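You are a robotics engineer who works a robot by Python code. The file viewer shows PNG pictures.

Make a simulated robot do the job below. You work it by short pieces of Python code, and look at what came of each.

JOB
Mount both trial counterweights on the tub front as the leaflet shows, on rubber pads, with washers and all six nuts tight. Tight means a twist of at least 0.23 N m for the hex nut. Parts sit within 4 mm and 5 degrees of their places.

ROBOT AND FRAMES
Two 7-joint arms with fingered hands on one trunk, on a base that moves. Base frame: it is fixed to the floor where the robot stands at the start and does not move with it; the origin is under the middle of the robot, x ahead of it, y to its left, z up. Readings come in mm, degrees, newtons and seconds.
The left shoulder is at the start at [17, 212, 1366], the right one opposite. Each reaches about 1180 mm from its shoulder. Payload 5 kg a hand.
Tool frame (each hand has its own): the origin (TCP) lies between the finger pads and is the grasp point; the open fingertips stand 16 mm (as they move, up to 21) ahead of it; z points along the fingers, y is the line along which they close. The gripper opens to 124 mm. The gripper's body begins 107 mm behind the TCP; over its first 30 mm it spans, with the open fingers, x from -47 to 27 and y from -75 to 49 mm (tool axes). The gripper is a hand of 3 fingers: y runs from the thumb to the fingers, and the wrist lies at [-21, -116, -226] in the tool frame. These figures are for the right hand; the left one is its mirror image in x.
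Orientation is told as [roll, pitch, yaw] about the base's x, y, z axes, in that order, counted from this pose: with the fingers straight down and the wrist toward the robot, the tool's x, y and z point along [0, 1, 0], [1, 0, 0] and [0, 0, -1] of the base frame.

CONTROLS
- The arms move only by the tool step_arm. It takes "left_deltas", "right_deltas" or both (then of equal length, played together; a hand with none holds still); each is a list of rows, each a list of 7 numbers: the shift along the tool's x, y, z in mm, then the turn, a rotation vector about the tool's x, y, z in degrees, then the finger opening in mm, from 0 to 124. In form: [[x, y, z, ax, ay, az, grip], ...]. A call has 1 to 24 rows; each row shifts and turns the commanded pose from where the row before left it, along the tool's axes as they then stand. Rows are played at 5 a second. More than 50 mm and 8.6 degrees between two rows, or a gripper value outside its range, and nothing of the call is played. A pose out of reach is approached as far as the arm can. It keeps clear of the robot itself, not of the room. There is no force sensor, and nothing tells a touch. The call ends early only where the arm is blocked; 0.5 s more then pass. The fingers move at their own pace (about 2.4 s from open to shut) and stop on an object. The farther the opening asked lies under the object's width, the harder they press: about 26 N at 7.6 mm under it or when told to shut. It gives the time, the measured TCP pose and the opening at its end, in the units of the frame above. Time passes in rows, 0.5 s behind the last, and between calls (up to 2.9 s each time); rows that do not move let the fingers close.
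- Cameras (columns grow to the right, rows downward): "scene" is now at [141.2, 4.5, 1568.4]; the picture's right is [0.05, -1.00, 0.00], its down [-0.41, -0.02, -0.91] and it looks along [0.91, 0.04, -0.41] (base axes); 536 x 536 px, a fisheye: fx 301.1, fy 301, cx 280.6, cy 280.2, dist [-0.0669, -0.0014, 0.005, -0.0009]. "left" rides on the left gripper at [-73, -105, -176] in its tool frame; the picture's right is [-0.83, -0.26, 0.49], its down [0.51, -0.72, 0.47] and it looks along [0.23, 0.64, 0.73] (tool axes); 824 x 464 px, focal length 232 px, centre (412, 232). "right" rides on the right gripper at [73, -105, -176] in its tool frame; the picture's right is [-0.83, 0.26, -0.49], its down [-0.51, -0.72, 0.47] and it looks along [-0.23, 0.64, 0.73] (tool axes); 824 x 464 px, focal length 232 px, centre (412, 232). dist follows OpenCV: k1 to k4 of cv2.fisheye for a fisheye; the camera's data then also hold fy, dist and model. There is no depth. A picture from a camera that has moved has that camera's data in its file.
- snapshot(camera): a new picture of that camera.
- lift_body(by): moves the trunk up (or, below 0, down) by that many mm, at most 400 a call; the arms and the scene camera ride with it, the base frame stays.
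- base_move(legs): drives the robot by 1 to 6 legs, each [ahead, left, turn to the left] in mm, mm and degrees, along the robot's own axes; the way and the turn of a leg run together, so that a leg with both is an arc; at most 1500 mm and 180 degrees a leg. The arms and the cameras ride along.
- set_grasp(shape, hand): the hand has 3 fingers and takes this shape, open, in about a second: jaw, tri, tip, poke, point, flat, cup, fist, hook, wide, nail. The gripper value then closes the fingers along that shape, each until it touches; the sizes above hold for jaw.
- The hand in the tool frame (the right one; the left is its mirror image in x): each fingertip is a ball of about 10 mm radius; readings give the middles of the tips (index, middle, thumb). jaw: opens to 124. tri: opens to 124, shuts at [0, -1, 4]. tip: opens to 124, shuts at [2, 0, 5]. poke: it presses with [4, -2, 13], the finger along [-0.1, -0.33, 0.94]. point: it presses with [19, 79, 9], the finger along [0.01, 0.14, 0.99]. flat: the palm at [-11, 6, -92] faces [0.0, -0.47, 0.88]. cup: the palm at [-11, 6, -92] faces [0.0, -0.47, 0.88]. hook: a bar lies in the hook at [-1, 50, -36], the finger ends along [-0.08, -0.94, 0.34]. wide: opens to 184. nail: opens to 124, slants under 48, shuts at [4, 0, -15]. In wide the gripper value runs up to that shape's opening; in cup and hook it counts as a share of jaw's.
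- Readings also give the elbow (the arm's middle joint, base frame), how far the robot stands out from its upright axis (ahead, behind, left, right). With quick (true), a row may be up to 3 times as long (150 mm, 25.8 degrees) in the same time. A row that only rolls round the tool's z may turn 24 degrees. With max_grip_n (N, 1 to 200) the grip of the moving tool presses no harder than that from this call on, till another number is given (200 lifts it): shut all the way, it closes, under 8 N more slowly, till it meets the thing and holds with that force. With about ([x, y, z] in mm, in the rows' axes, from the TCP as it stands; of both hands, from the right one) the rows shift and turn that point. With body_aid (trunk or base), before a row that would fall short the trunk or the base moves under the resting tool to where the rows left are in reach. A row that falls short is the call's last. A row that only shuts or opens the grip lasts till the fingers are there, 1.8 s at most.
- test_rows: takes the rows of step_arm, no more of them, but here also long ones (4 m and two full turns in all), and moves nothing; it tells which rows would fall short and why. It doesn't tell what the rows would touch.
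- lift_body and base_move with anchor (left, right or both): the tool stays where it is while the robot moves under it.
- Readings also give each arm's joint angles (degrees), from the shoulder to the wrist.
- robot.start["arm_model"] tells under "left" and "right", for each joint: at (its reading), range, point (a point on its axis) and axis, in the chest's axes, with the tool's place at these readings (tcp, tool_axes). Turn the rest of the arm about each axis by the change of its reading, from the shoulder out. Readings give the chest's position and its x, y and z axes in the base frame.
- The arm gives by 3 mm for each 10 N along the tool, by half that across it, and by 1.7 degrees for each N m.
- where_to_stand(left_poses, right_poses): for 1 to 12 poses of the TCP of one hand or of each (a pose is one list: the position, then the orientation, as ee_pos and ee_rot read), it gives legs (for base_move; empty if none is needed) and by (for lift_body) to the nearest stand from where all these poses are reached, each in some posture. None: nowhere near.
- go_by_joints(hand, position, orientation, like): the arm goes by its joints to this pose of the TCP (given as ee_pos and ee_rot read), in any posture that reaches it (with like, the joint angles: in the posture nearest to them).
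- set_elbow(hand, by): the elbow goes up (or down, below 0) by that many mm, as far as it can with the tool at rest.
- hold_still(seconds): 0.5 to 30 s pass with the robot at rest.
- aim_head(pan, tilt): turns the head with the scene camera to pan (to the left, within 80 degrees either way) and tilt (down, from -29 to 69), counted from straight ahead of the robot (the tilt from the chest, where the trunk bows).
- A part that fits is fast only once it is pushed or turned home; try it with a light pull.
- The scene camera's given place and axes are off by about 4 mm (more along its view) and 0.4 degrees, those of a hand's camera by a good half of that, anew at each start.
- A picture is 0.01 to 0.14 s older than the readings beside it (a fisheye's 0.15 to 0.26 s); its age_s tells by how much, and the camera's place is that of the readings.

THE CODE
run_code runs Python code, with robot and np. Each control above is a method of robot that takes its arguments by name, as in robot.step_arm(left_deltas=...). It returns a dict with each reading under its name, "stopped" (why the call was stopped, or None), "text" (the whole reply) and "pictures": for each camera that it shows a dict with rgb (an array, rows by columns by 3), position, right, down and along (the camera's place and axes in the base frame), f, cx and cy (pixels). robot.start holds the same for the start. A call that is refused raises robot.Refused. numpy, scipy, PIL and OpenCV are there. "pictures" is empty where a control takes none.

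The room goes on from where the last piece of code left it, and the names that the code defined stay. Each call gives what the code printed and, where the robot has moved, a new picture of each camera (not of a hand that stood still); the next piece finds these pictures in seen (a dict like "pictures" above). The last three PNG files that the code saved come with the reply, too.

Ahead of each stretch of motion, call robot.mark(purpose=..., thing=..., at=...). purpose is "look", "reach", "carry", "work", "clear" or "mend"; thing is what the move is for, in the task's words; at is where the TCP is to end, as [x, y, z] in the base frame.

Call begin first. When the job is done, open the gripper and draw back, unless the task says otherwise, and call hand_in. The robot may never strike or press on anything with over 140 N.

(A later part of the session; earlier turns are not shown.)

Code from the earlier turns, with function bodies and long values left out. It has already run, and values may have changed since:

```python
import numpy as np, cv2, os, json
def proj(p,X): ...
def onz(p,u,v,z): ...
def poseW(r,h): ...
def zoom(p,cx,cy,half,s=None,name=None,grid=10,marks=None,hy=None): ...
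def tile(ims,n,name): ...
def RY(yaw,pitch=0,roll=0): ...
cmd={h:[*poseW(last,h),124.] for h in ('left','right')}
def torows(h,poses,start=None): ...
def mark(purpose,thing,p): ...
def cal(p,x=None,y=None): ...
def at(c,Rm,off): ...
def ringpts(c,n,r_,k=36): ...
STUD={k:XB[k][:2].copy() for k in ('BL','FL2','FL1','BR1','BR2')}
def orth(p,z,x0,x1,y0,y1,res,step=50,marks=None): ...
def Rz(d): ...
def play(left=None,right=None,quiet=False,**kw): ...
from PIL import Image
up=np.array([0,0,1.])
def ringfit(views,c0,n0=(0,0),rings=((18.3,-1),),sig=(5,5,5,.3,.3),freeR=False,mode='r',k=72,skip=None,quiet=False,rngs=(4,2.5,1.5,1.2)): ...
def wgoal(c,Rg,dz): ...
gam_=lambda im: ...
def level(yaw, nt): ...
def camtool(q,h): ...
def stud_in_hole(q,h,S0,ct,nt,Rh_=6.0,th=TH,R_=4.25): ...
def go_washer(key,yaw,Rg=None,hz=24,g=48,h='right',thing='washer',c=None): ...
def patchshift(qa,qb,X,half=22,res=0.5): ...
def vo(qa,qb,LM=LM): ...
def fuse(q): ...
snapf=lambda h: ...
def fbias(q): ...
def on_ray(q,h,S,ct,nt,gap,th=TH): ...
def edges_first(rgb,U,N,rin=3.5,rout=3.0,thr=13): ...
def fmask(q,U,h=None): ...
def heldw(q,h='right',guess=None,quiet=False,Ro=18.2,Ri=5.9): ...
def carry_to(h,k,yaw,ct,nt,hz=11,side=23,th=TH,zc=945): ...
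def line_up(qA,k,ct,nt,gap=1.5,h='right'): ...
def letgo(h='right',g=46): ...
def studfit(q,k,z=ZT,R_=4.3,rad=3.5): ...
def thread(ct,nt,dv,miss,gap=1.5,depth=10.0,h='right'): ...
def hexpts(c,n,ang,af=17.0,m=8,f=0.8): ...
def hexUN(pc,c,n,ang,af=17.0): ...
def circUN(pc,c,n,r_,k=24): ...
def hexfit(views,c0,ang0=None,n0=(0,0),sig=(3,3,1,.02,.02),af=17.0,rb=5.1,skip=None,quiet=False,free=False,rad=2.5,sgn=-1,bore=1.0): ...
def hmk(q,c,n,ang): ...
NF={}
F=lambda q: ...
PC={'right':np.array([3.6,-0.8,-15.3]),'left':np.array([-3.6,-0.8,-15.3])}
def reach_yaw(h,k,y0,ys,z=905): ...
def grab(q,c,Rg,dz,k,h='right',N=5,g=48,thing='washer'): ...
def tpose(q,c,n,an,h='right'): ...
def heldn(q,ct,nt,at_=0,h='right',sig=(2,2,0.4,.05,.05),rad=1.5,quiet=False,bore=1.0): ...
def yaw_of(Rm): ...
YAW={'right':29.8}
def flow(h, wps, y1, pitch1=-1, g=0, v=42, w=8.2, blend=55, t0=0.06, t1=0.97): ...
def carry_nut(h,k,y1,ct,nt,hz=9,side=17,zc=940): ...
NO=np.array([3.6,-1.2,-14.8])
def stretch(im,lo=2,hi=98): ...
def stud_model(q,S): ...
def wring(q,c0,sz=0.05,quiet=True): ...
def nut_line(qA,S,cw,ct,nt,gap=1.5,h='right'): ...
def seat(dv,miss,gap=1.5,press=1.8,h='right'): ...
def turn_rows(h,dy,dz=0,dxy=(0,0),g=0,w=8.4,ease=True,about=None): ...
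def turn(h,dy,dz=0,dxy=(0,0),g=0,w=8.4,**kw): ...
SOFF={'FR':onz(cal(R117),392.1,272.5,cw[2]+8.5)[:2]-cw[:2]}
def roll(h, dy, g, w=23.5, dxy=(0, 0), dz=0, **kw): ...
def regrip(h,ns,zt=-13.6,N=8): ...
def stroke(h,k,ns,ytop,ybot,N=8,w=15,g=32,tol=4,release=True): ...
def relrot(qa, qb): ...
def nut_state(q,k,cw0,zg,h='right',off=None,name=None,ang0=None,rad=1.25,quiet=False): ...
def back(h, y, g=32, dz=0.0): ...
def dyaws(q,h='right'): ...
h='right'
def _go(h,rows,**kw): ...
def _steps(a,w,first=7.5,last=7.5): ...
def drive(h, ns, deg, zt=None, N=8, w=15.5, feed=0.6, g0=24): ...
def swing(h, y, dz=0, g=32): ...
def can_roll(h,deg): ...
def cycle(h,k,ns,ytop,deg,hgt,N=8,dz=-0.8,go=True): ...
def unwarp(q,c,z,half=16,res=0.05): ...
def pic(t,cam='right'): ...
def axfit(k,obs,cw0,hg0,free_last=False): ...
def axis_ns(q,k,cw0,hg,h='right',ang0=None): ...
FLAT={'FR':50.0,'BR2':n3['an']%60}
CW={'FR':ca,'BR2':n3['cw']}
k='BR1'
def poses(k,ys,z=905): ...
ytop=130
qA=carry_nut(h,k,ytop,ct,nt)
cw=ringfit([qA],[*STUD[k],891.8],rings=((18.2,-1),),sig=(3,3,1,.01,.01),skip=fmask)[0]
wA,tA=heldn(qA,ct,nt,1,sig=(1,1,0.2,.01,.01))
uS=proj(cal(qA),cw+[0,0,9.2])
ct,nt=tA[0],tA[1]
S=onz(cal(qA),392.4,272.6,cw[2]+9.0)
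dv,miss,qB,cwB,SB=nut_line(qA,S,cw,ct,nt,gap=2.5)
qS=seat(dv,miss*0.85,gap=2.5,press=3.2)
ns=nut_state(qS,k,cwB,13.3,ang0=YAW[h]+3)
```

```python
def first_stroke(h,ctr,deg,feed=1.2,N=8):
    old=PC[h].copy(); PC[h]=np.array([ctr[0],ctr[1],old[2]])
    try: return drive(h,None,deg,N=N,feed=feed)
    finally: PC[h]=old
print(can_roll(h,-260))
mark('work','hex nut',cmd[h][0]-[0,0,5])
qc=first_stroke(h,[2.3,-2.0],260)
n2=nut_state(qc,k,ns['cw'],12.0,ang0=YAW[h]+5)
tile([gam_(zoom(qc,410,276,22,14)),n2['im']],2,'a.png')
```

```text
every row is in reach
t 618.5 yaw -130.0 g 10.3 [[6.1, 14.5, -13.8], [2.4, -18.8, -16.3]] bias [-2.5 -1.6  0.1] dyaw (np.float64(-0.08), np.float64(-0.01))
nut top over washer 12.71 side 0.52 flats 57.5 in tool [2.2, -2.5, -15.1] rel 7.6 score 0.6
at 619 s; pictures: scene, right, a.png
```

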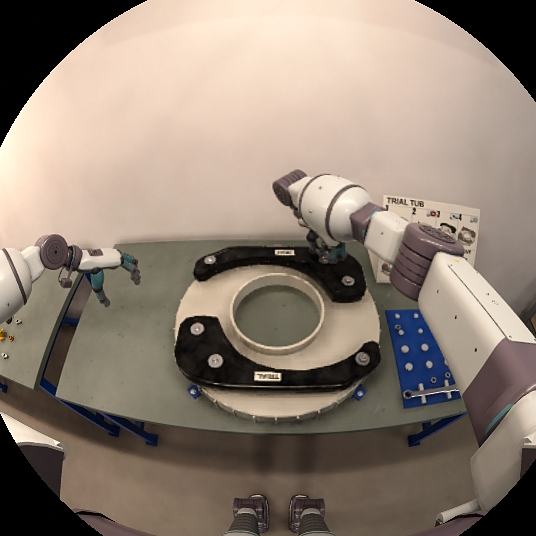

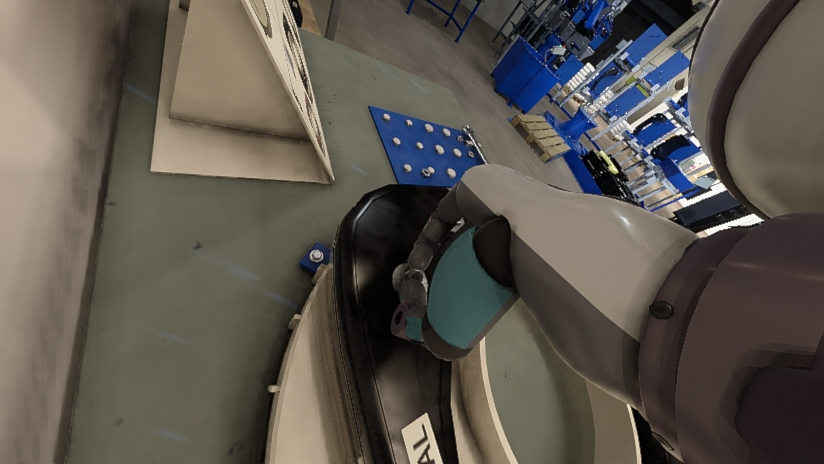

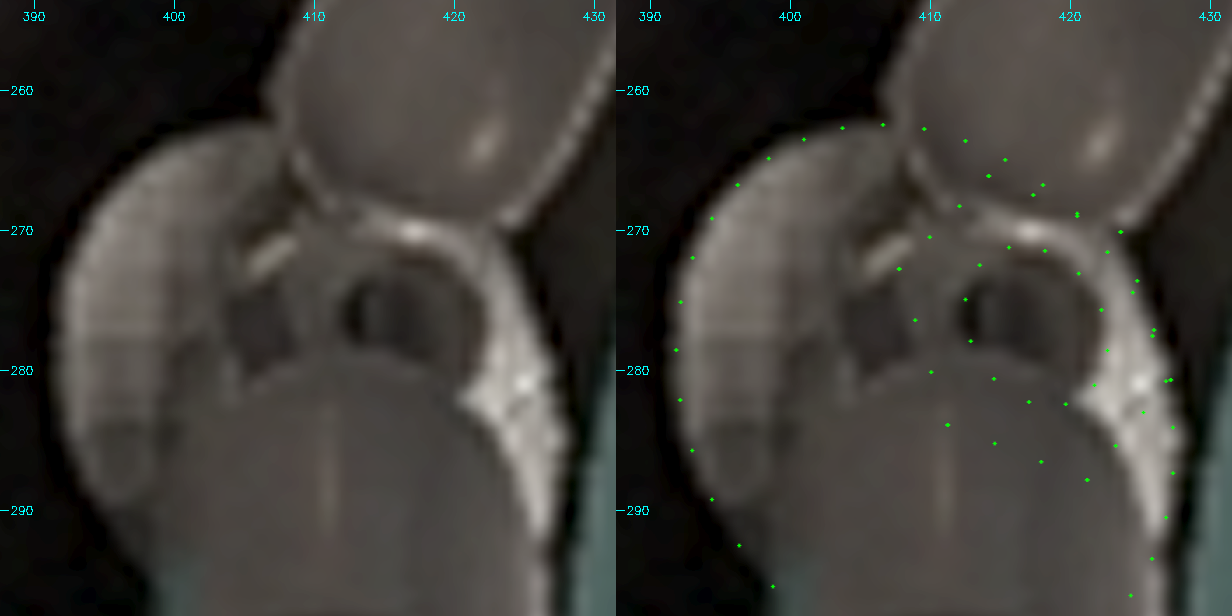

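```python
n1,n2=cycle(h,k,n2,112,240,11.8,dz=0.3)
if n2 is not None: n1,n2=cycle(h,k,n2,112,240,10.8,dz=-0.5)
```

```text
t 623.9 yaw 112.0 g 32.2 [[3.7, 25.6, -14.6], [3.4, -26.9, -15.5]] bias [-1.5 -1.8 -2.4] dyaw (np.float64(0.06), np.float64(0.07))
nut top over washer 12.19 side 0.35 flats 53.5 in tool [5.6, -1.0, -16.7] rel 1.4 score 0.59
shift [ 1.3  1.1 -2.9]
t 629.2 yaw -128.0 g 9.3 [[4.9, 12.4, -13.7], [2.3, -17.8, -17.6]] bias [-3.  -1.6 -0.2] dyaw (np.float64(0.09), np.float64(-0.02))
nut top over washer 12.11 side 0.76 flats 47.0 in tool [5.8, -3.1, -11.8] rel -5.1 score 0.46
t 634.0 yaw 112.0 g 33.4 [[5.0, 26.5, -14.1], [3.3, -27.1, -16.5]] bias [-1.7 -1.6 -1. ] dyaw (np.float64(0.24), np.float64(0.24))
nut top over washer 10.99 side 0.18 flats 58.0 in tool [4.6, -2.0, -12.0] rel 5.8 score 0.58
shift [0.3 0.1 1.8]
t 639.2 yaw -128.0 g 10.7 [[5.5, 13.9, -13.8], [2.4, -17.7, -17.0]] bias [-0.9 -0.7  0.2] dyaw (np.float64(-0.04), np.float64(-0.08))
nut top over washer 10.71 side 0.36 flats 59.5 in tool [4.7, -3.2, -12.5] rel 7.5 score 0.52
at 639 s; pictures: scene, a.png
```

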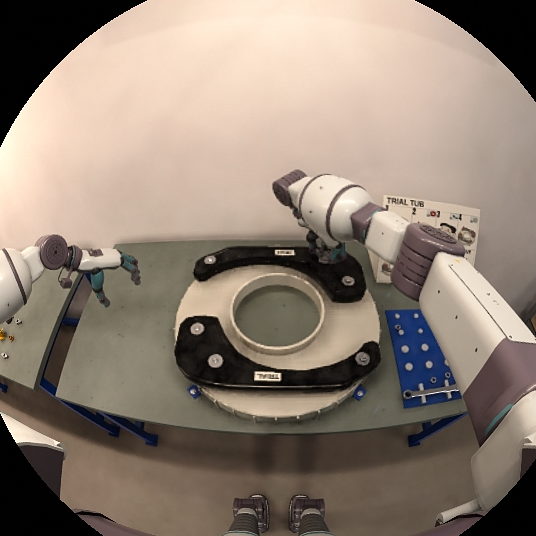

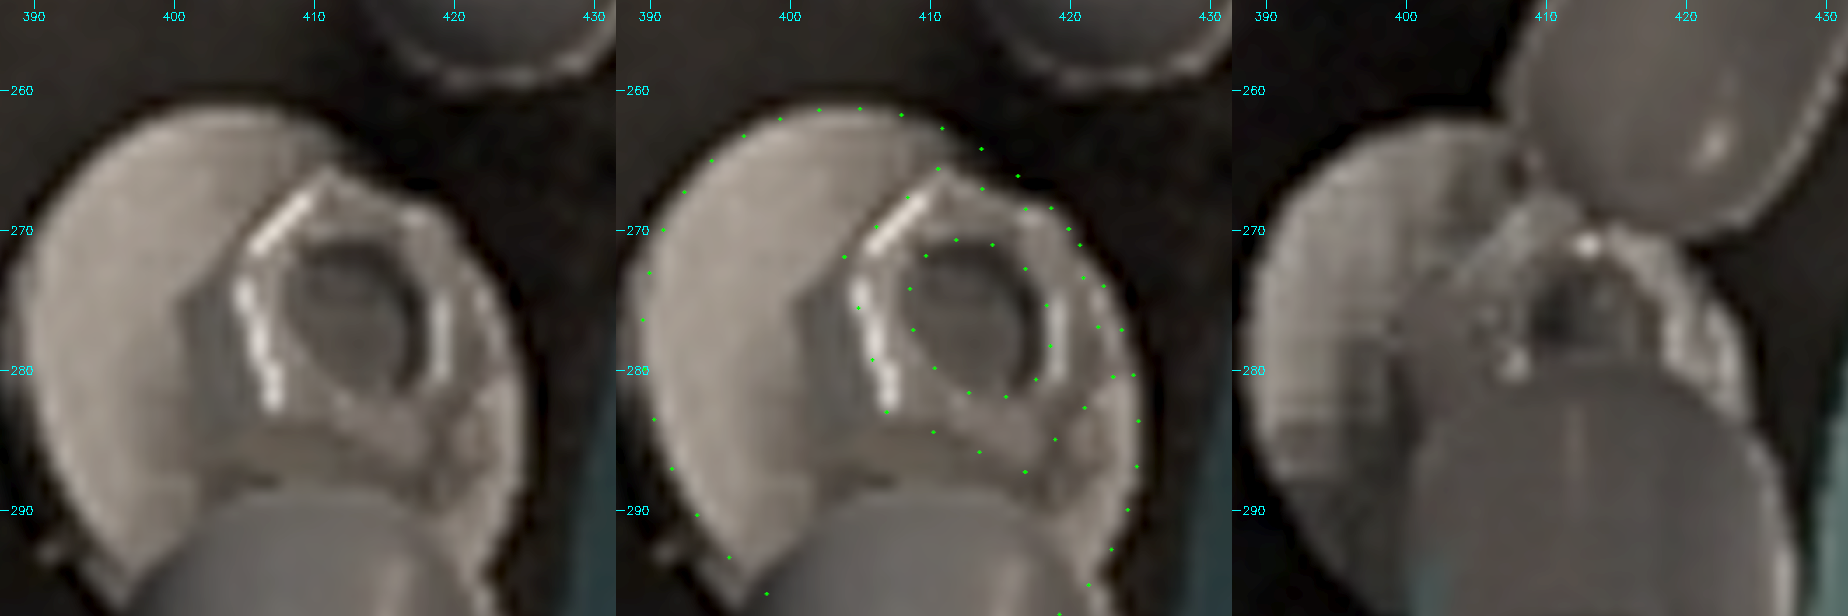

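```python
for hg,dz in ((10.05,-0.6),(9.05,-0.3),(8.05,0.2)):
    if n2 is not None: n1,n2=cycle(h,k,n2,112,240,hg,dz=dz)
```

```text
t 644.1 yaw 112.0 g 32.0 [[4.0, 26.4, -13.7], [3.2, -27.2, -17.7]] bias [-1.2 -2.3 -1.3] dyaw (np.float64(0.11), np.float64(0.14))
nut top over washer 12.0 side 0.23 flats 3.0 in tool [4.0, -0.6, -15.9] rel 10.9 score 0.47
NOT DRIVEN
at 644 s; pictures: scene, right, a.png
```

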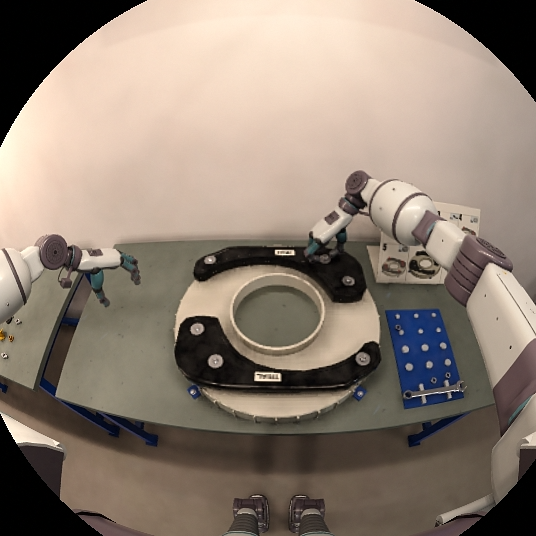

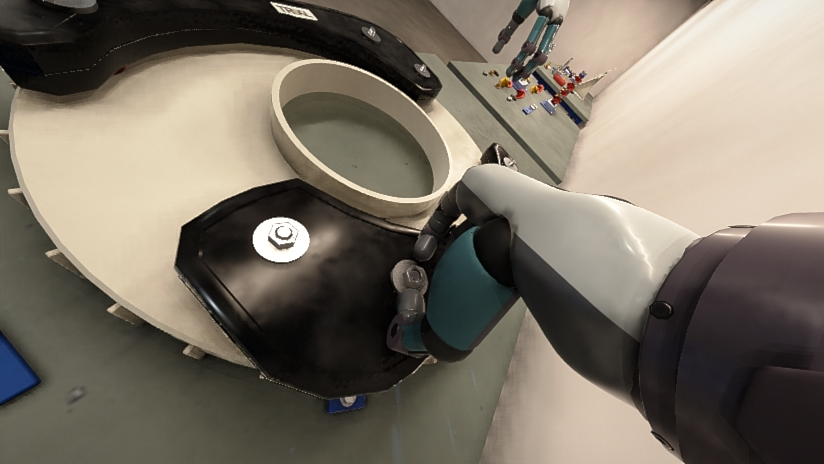

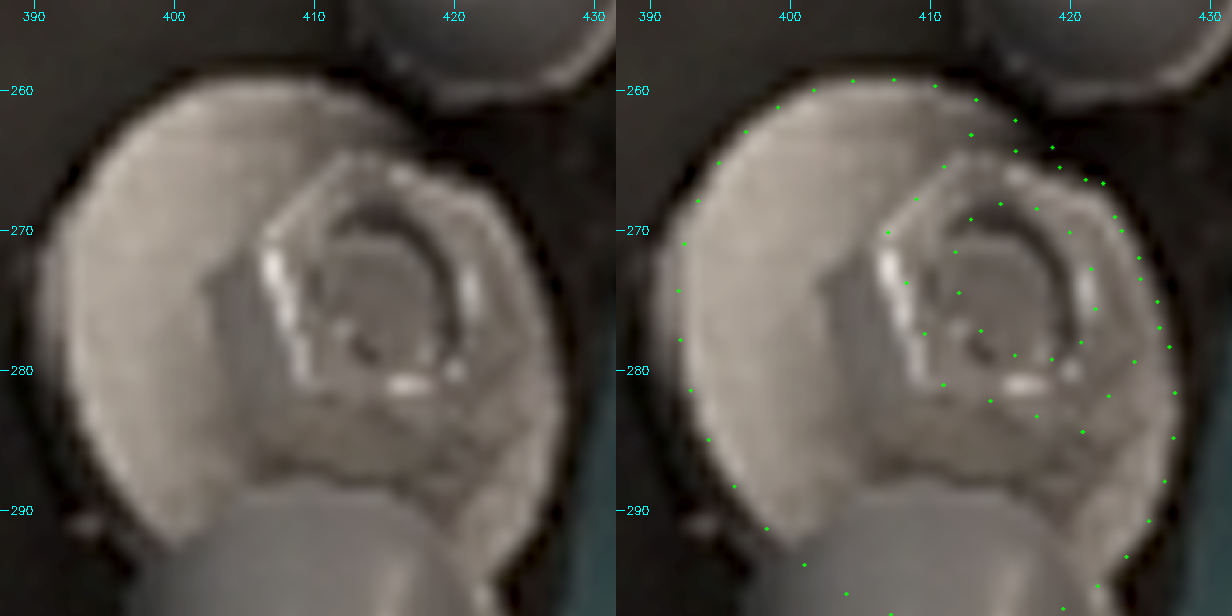

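```python
def axis_ns(q,k,cw0,hg,h='right',ang0=None,rad=0.75):
    s=nut_state(q,k,cw0,hg,h,ang0=ang0,rad=rad); p,Rm=poseW(q['read'],h); s['seen']=s['hgt']; s['hgt']=hg; s['ct']=(np.r_[s['cw'][:2]+SOFF[k],s['cw'][2]+hg]-p)@Rm; return s
OBS={}
def cycle(h,k,ns,ytop,deg,hgt,N=8,dz=-0.5,qa=None):
    an=YAW[h]+6
    if qa is None: qa=swing(h,ytop,dz)
    n1=axis_ns(qa,k,ns['cw'],hgt,h,ang0=an); OBS.setdefault(k,[]).append((qa,hgt))
    ims=[gam_(zoom(qa,410,276,22,14)),n1['im']]; tile(ims,2,'a.png')
    if np.abs(n1['ct'][:2]-PC[h][:2]).max()>4.5: print('NOT DRIVEN'); return n1,None
    qc=drive(h,n1,deg,N=N,feed=0.3)
    tile(ims+[gam_(zoom(qc,410,276,22,14))],3,'a.png'); n1['qc']=qc; return n1,n1
n1,n2=cycle(h,k,n1,112,240,10.05,qa=snapf(h))
for hg,dz in ((9.05,-0.3),(8.05,0.2)):
    if n2 is not None: n1,n2=cycle(h,k,n2,112,240,hg,dz=dz)
```

```text
nut top over washer 9.95 side 0.3 flats 58.0 in tool [4.1, -0.6, -13.8] rel 5.9 score 0.47
shift [-0.5  1.4 -0.1]
t 649.5 yaw -128.0 g 10.5 [[5.7, 13.8, -14.2], [2.6, -17.8, -17.0]] bias [-0.1 -2.2 -0.8] dyaw (np.float64(-0.19), np.float64(-0.14))
t 654.3 yaw 112.0 g 32.0 [[3.5, 26.6, -14.5], [3.2, -27.2, -17.1]] bias [-1.  -1.9 -1.8] dyaw (np.float64(0.1), np.float64(0.21))
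nut top over washer 9.24 side 0.18 flats 0.5 in tool [5.0, -3.3, -14.0] rel 8.4 score 0.52
shift [ 0.5 -1.3 -0.4]
t 659.6 yaw -128.0 g 10.9 [[5.7, 13.4, -14.3], [1.9, -17.4, -17.1]] bias [-1.8 -1.1 -0.3] dyaw (np.float64(-0.12), np.float64(-0.12))
t 664.4 yaw 112.0 g 32.0 [[3.9, 26.2, -13.4], [2.2, -27.4, -16.4]] bias [-1.  -1.3 -1.2] dyaw (np.float64(0.15), np.float64(0.18))
nut top over washer 8.44 side 0.36 flats 58.0 in tool [4.9, -1.8, -12.4] rel 5.9 score 0.45
shift [0.3 0.1 0.5]
t 670.2 yaw -128.0 g 10.6 [[6.2, 12.5, -14.3], [1.4, -19.0, -17.1]] bias [-1.2 -1.7  1. ] dyaw (np.float64(-0.13), np.float64(-0.12))
at 670 s; pictures: scene, right, a.png
```

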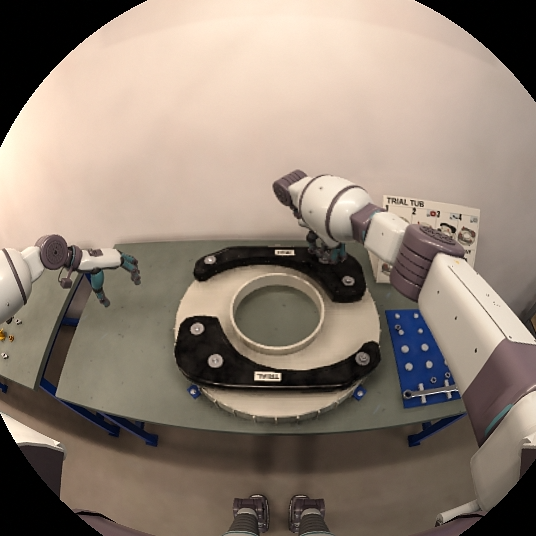

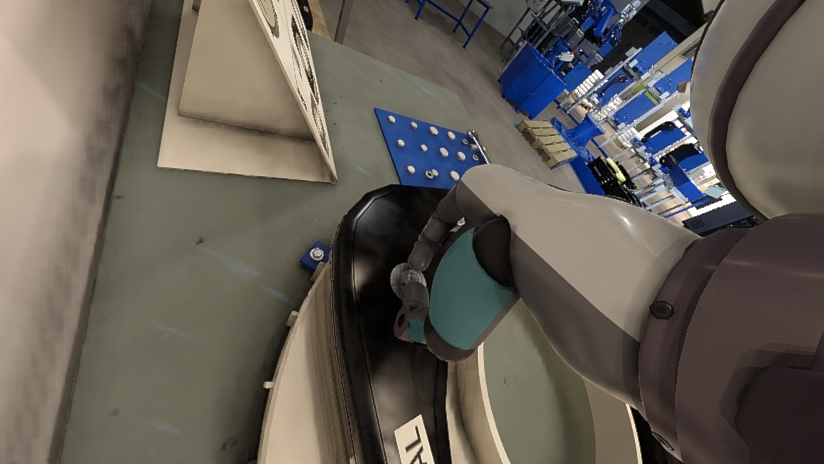

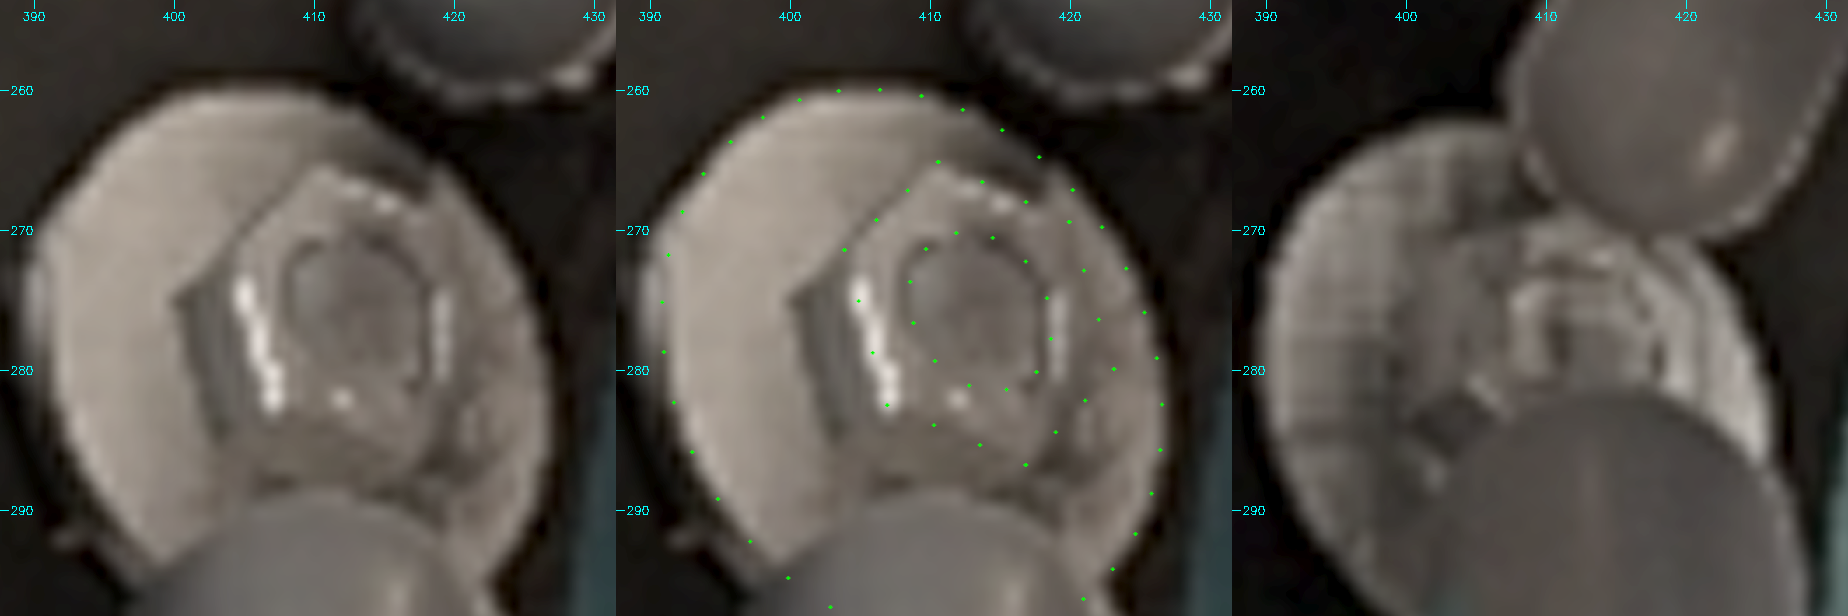

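```python
qa=swing(h,52,0.3); n1=axis_ns(qa,k,n1['cw'],7.3)
tile([gam_(zoom(qa,410,276,22,14)),n1['im']],2,'a.png'); print(n1['ct'])
```

```text
t 674.1 yaw 52.0 g 31.7 [[4.4, 26.1, -14.1], [3.1, -26.9, -16.3]] bias [-0.6 -1.1 -0.7] dyaw (np.float64(0.17), np.float64(0.2))
nut top over washer 6.49 side 0.06 flats 35.0 in tool [5.5, -2.7, -10.3] rel -17.2 score 0.46
[  5.5  -2.8 -11.1]
at 674 s; pictures: scene, right, a.png
```

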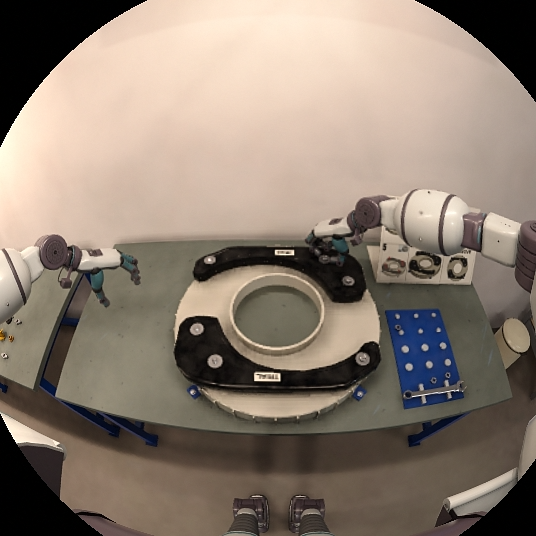

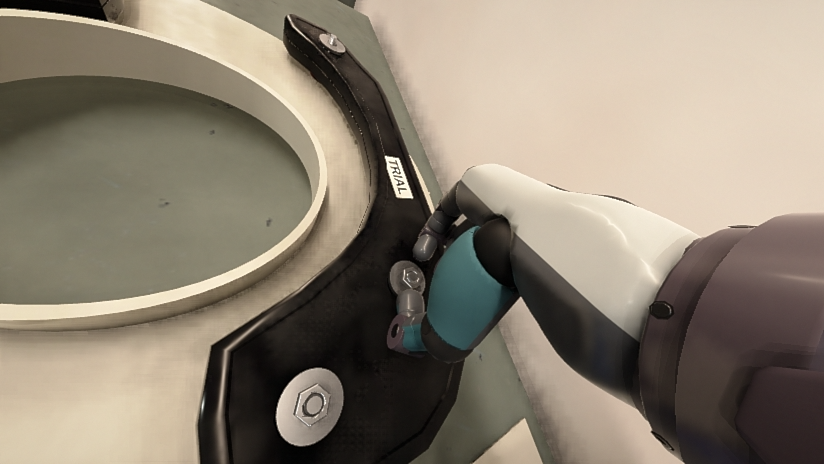

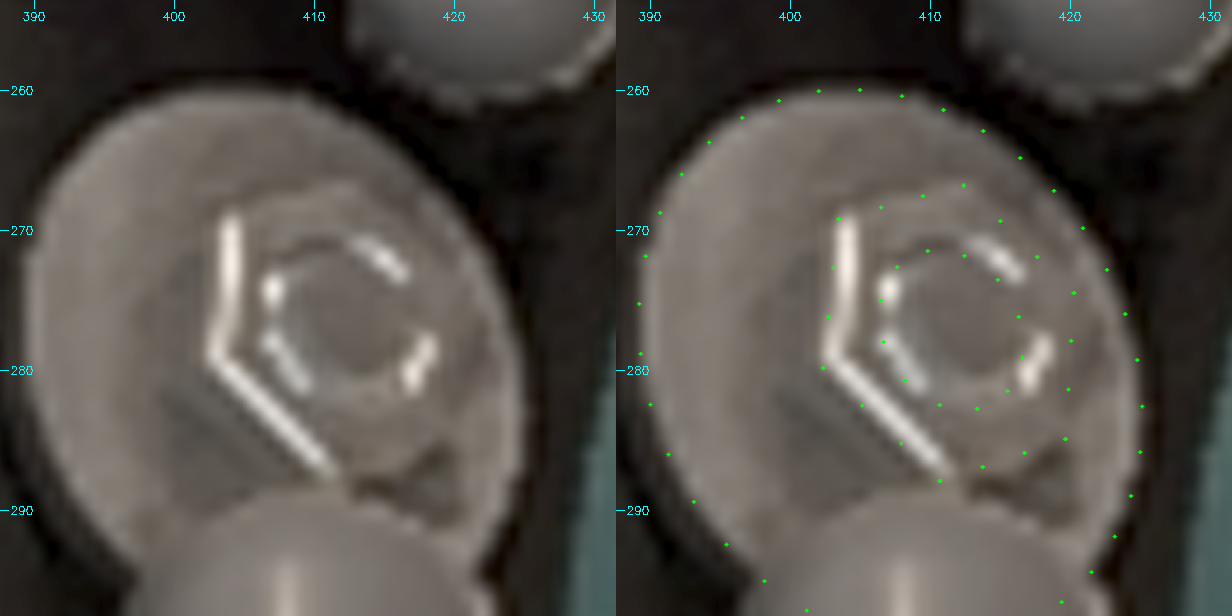

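```python
FLAT['BR1']=n1['an']%60; CW['BR1']=n1['cw']
key='N2'; yaw=84.3
t=robot.test_rows(right_deltas=torows(h,[[np.array([400,-980,930.]),RY(70,-1),36],[wgoal(NF[key][0],RY(yaw,-1),0),RY(yaw,-1),36]])); print(t['text'][:100]); assert 'every row' in t['text']
q,Rg=go_washer(None,yaw,Rg=RY(yaw,-1),hz=24,g=34,thing='hex nut',c=NF[key][0]); YAW[h]=yaw; q=fuse(q)
cn,nn,an=hexfit([q],NF[key][0],ang0=yaw,sig=(3,3,0.5,.02,.02),skip=fmask,af=17.2)
u=proj(cal(q),cn); print(u,fbias(q))
tile([gam_(zoom(q,u[0]-8,u[1],30,12,marks=hmk(q,cn,nn,an))),gam_(orth(q,793.4,265,335,-1127,-1057,0.1,step=10))],2,'a.png')
```

```text
every row is in reach
right fingertips at the last pose, as now bent (base frame): [[1480.0, -711.0,
t677.6 right p [  307.5 -1094.4   804.6] rpy [-0.2 -0.9 84.2] dp [-0.2 -3.   2. ] dr [-0.12, -0.19, -0.1] g 33.4 tips [[4.1, 27.2, -14.5], [-13.2, -3.9, -56.9], [2.0, -27.4, -16.1]]
c [304.84, -1091.32, 793.51] flats 23.4 tilt [-0.4, -0.3] af,rb [17.2, 5.1] inl 62 / 62
[404.1 280.8] [-0.2 -3.   1.9]
at 678 s; pictures: scene, right, a.png
```

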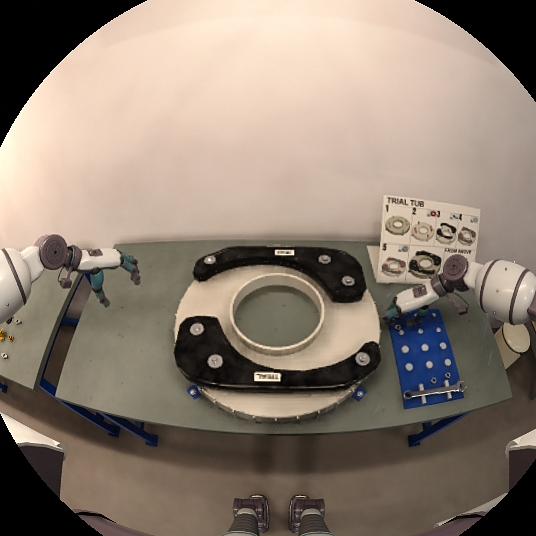

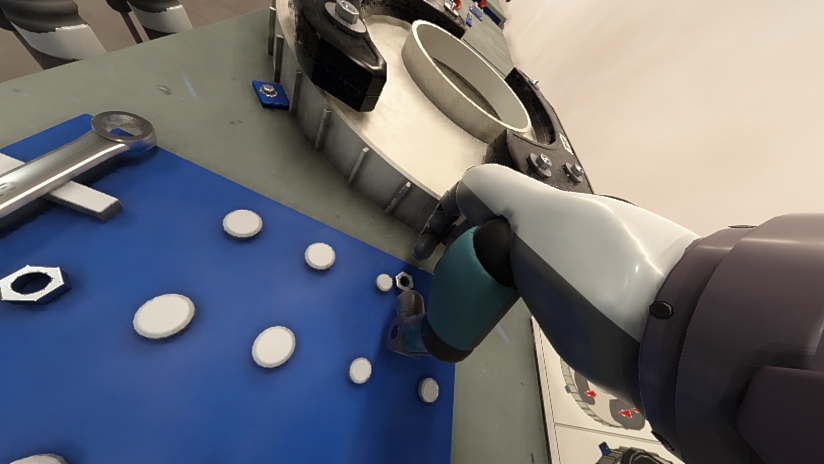

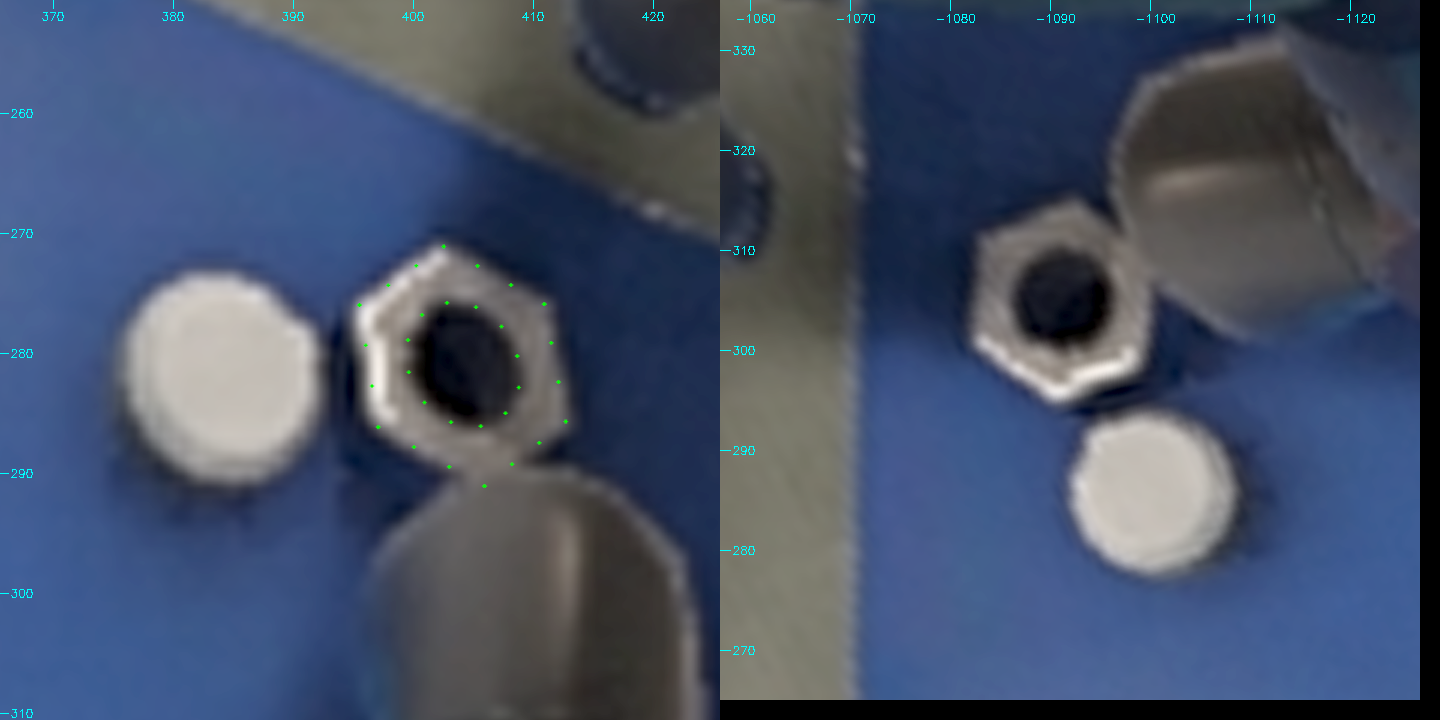

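```python
k='FL2'
q0,q1=grab(q,cn,Rg,2.8,k,N=6,g=29,thing='hex nut')
_,t0=heldn(q0,*tpose(q0,cn,nn,an),sig=(2,2,0.4,.01,.01),rad=2.5); print(fbias(q0)-fbias(q))
w1,(ct,nt,af)=heldn(q1,np.array([3.9,-1.9,-11.8]),t0[1],t0[2],sig=(1.5,1.5,0.3,.01,.01))
tile([gam_(zoom(q0,410,276,22,14)),gam_(zoom(q1,410,276,22,14,marks=hmk(q1,*w1))),gam_(zoom(q1,410,276,22,14))],3,'a.png')
```

```text
shut 18.3 [[5.3, 17.4, -15.5], [-12.9, -3.5, -57.2], [3.4, -19.7, -15.5]] (array([  303.8, -1072.7,   796.4]), array([  302. , -1109.8,   795.7]))
lifted 9.6 [[6.9, 12.8, -14.9], [-12.6, -4.3, -69.1], [3.1, -18.2, -16.7]]
c [304.5, -1091.62, 793.6] flats 23.2 tilt [-0.6, -0.4] af,rb [17.2, 5.1] inl 62 / 62
   in tool [2.78, -1.27, -11.8] normal [0.3, 0.5] flat -1.0 px [415.4, 276.5]
[-1.1 -0.2  0.3]
c [301.85, -1091.89, 820.27] flats 41.7 tilt [-0.5, -0.4] af,rb [17.2, 5.1] inl 6 / 10
   in tool [4.45, -1.73, -11.8] normal [0.3, 0.5] flat 17.5 px [413.7, 276.1]
at 681 s; pictures: scene, right, a.png
```

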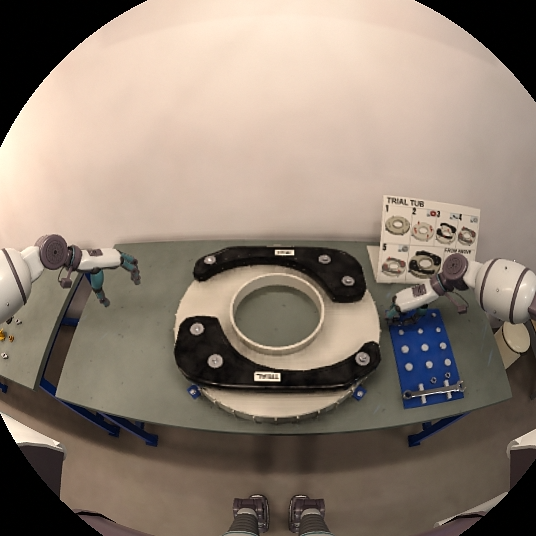

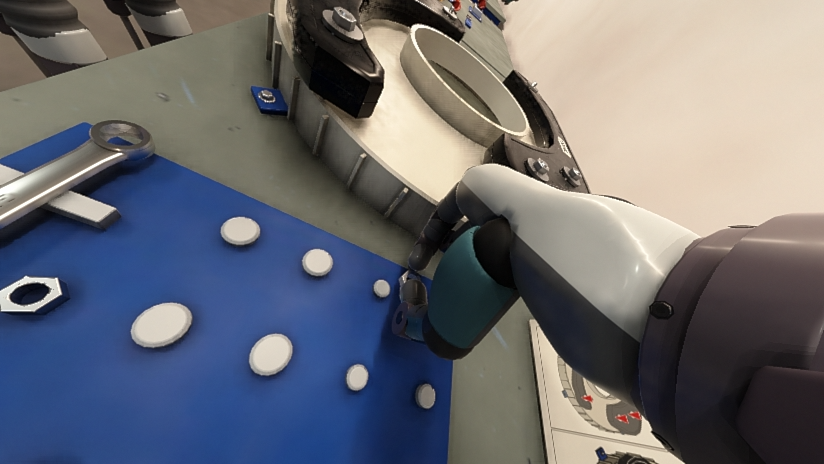

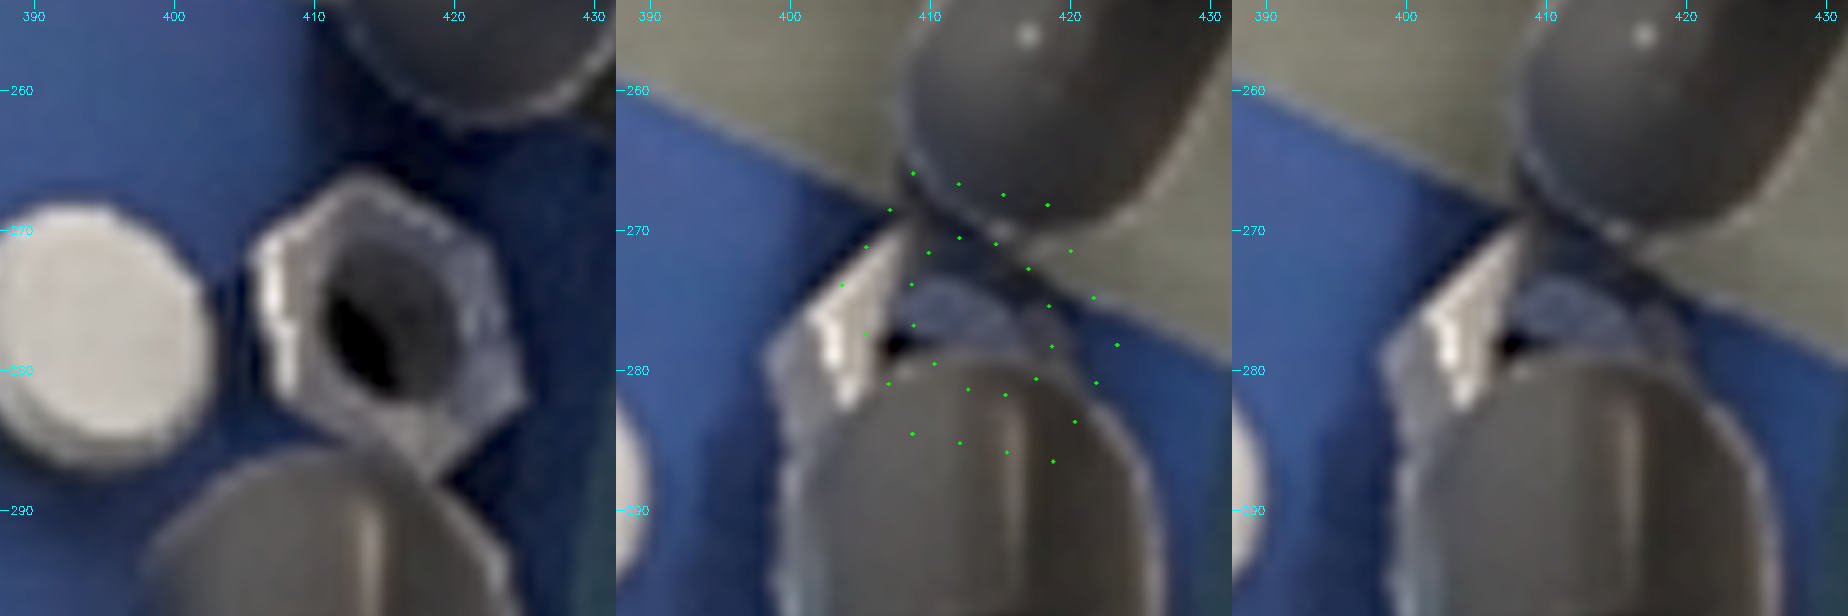

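```python
q1b=snapf(h); print(q1b['read']['right_grip_width'])
ims=[]
for z0,sg in ((-6.5,.01),(-6.5,.3),(-8,.3)):
    w1,t1=heldn(q1b,np.array([4.3,-2.0,z0]),np.array([0,0,-1.]),3,sig=(1.5,1.5,0.5,sg,sg),rad=1.5)
    ims.append(gam_(zoom(q1b,410,278,20,15,marks=hmk(q1b,*w1))))
tile(ims,3,'a.png'); Image.fromarray(gam_(zoom(q1b,410,278,18,24))).save('b.png')
```

```text
9.6
c [302.62, -1092.8, 814.95] flats 31.9 tilt [-0.3, -0.8] af,rb [17.2, 5.1] inl 13 / 16
   in tool [3.6, -2.65, -6.49] normal [0.0, 0.0] flat 7.8 px [411.2, 279.4]
c [302.69, -1092.78, 814.95] flats 31.8 tilt [-3.7, 8.7] af,rb [17.2, 5.1] inl 16 / 17
   in tool [3.54, -2.62, -6.49] normal [4.3, 9.1] flat 7.7 px [411.3, 279.4]
c [302.3, -1093.02, 816.42] flats 33.1 tilt [-9.2, 11.0] af,rb [17.2, 5.1] inl 16 / 18
   in tool [3.9, -2.88, -7.96] normal [9.8, 10.6] flat 8.9 px [411.7, 278.9]
at 681 s; pictures: a.png, b.png
```

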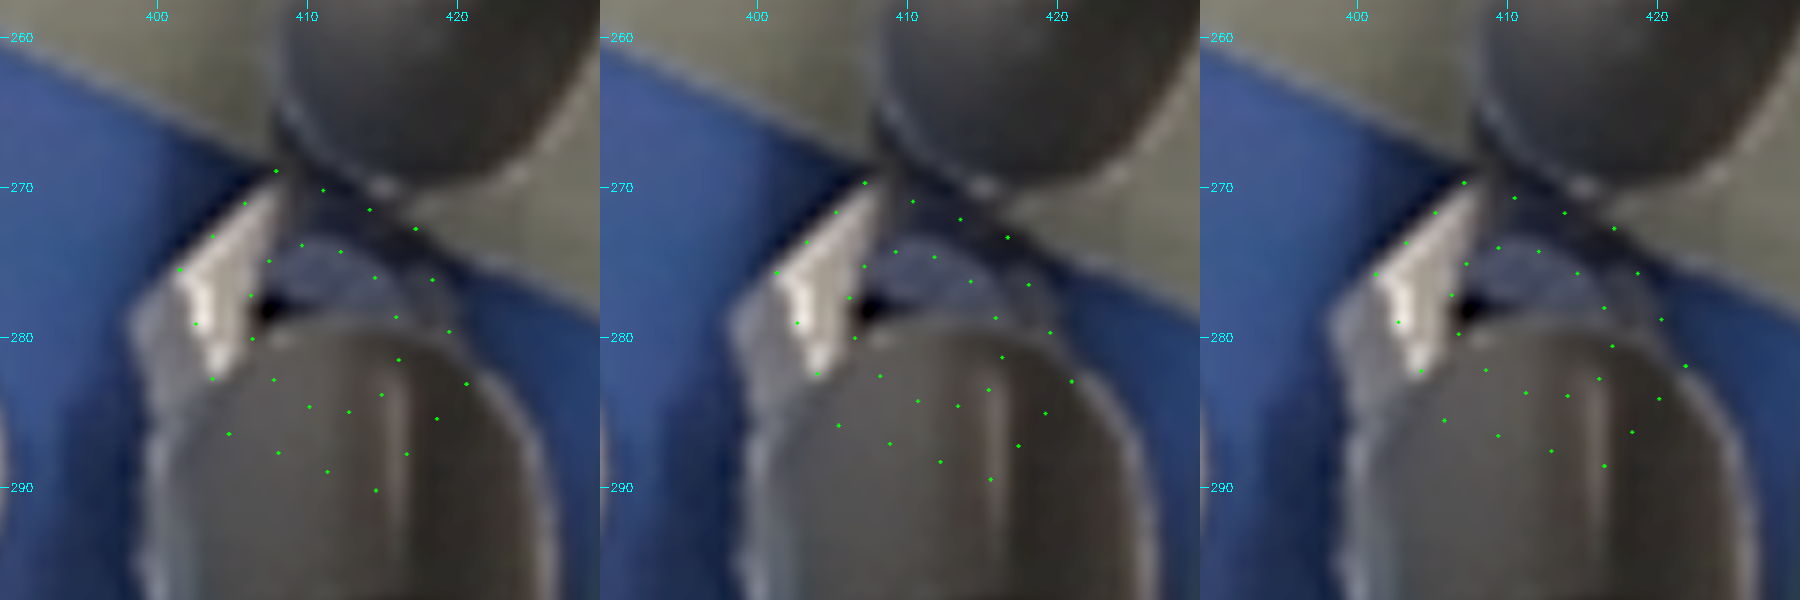

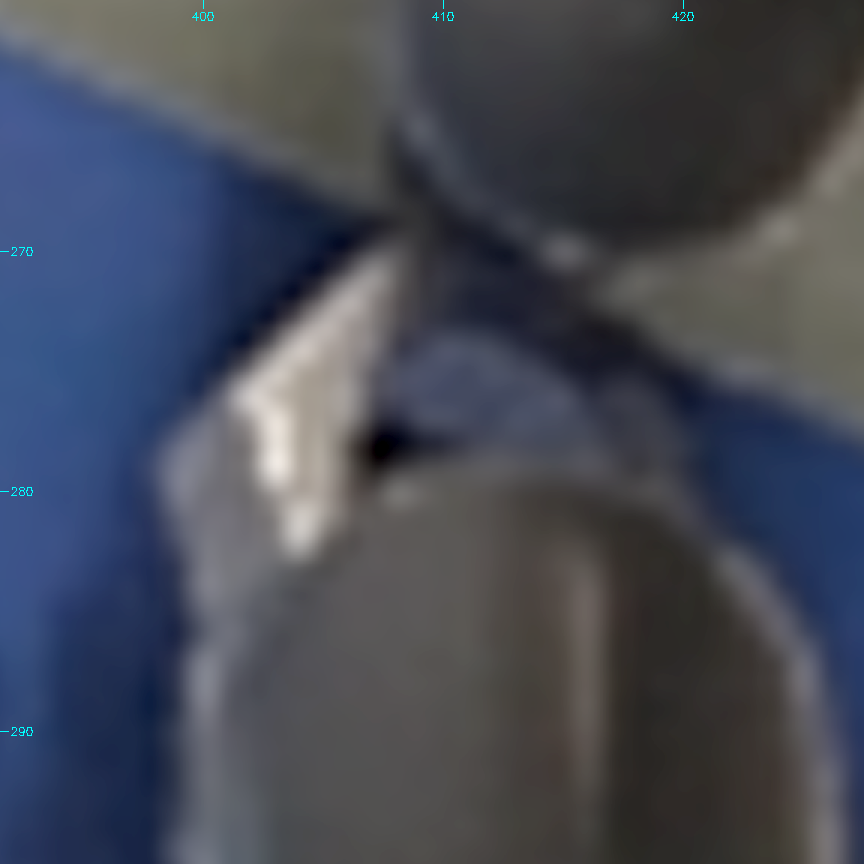

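```python
p0,Rh=cmd[h][0].copy(),cmd[h][1]
mark('mend','hex nut',p0-[0,0,27])
r=play(right=[[p0-[0,0,z],Rh,0] for z in (6,14,20,22.6)]+[[p0-[0,0,22.6],Rh,25]],quiet=True); qm=snapf(h); print(r['right_grip_width'],r['right_fingertips'])
c2,n2_,a2=hexfit([qm],cn+[-1,0,0],ang0=None,sig=(3,3,0.3,.02,.02),skip=fmask,af=17.2); print(tpose(qm,c2,n2_,a2))
tile([gam_(zoom(qm,410,276,22,14,marks=hmk(qm,c2,n2_,a2))),gam_(zoom(qm,410,276,22,14))],2,'a.png')
```

```text
24.7 [[4.0, 22.1, -14.1], [-12.6, -3.0, -58.6], [2.1, -23.3, -16.3]]
c [302.67, -1092.45, 793.53] flats 30.1 tilt [-0.4, -0.2] af,rb [17.2, 5.1] inl 51 / 51
(array([ 2.9, -2.3, -9.4]), array([ 0.,  0., -1.]), np.float64(5.876443664065725))
at 683 s; pictures: scene, right, a.png
```

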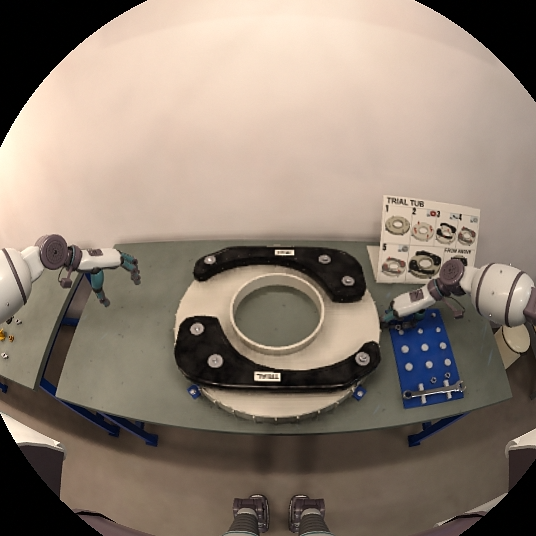

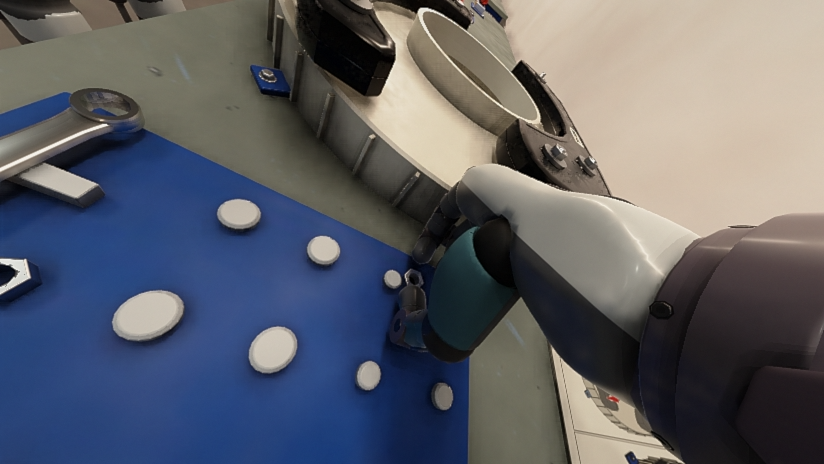

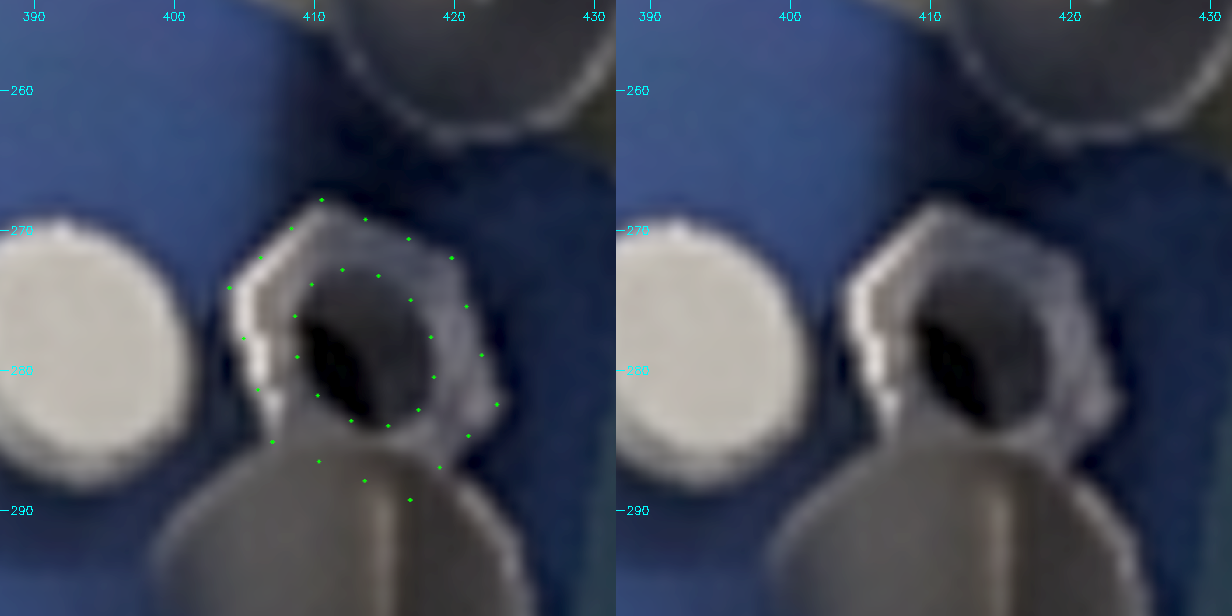

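```python
p0,Rh=cmd[h][0].copy(),cmd[h][1]; p1=p0+Rh@np.array([-0.8,-0.3,1.6])
r=play(right=[[p1,Rh,25],[p1,Rh,0]],max_grip_n=7,quiet=True); print(r['right_grip_width'],r['right_fingertips'])
if r['right_grip_width']>12.5:
    r=play(right=[[p1,Rh,0]]*2,quiet=True); print(r['right_grip_width'],r['right_fingertips'])
q0=snapf(h)
if r['right_grip_width']<12.6:
    mark('carry','hex nut',at([*STUD[k],900],Rg,NO))
    r=play(right=[[p1+[0,0,z],Rh,0] for z in (4,12,20,28)],quiet=True); print(r['right_grip_width'],r['right_fingertips'])
q1=snapf(h)
w1,(ct,nt,af)=heldn(q1,np.array([3.9,-2.1,-10.5]),np.array([0,0,-1.]),3,sig=(1.5,1.5,0.3,.01,.01))
tile([gam_(zoom(q0,410,276,22,14)),gam_(zoom(q1,410,276,22,14,marks=hmk(q1,*w1))),gam_(zoom(q1,410,276,22,14))],3,'a.png')
```

```text
10.1 [[7.1, 13.7, -14.2], [-12.6, -4.7, -63.7], [3.4, -18.1, -17.6]]
8.0 [[6.4, 12.5, -14.4], [-12.7, -3.5, -69.5], [3.3, -18.1, -15.7]]
c [303.4, -1094.49, 823.18] flats 35.3 tilt [-0.3, -0.9] af,rb [17.2, 5.1] inl 11 / 15
   in tool [5.21, -3.77, -10.47] normal [0.0, -0.0] flat 11.1 px [411.6, 278.1]
at 686 s; pictures: scene, right, a.png
```

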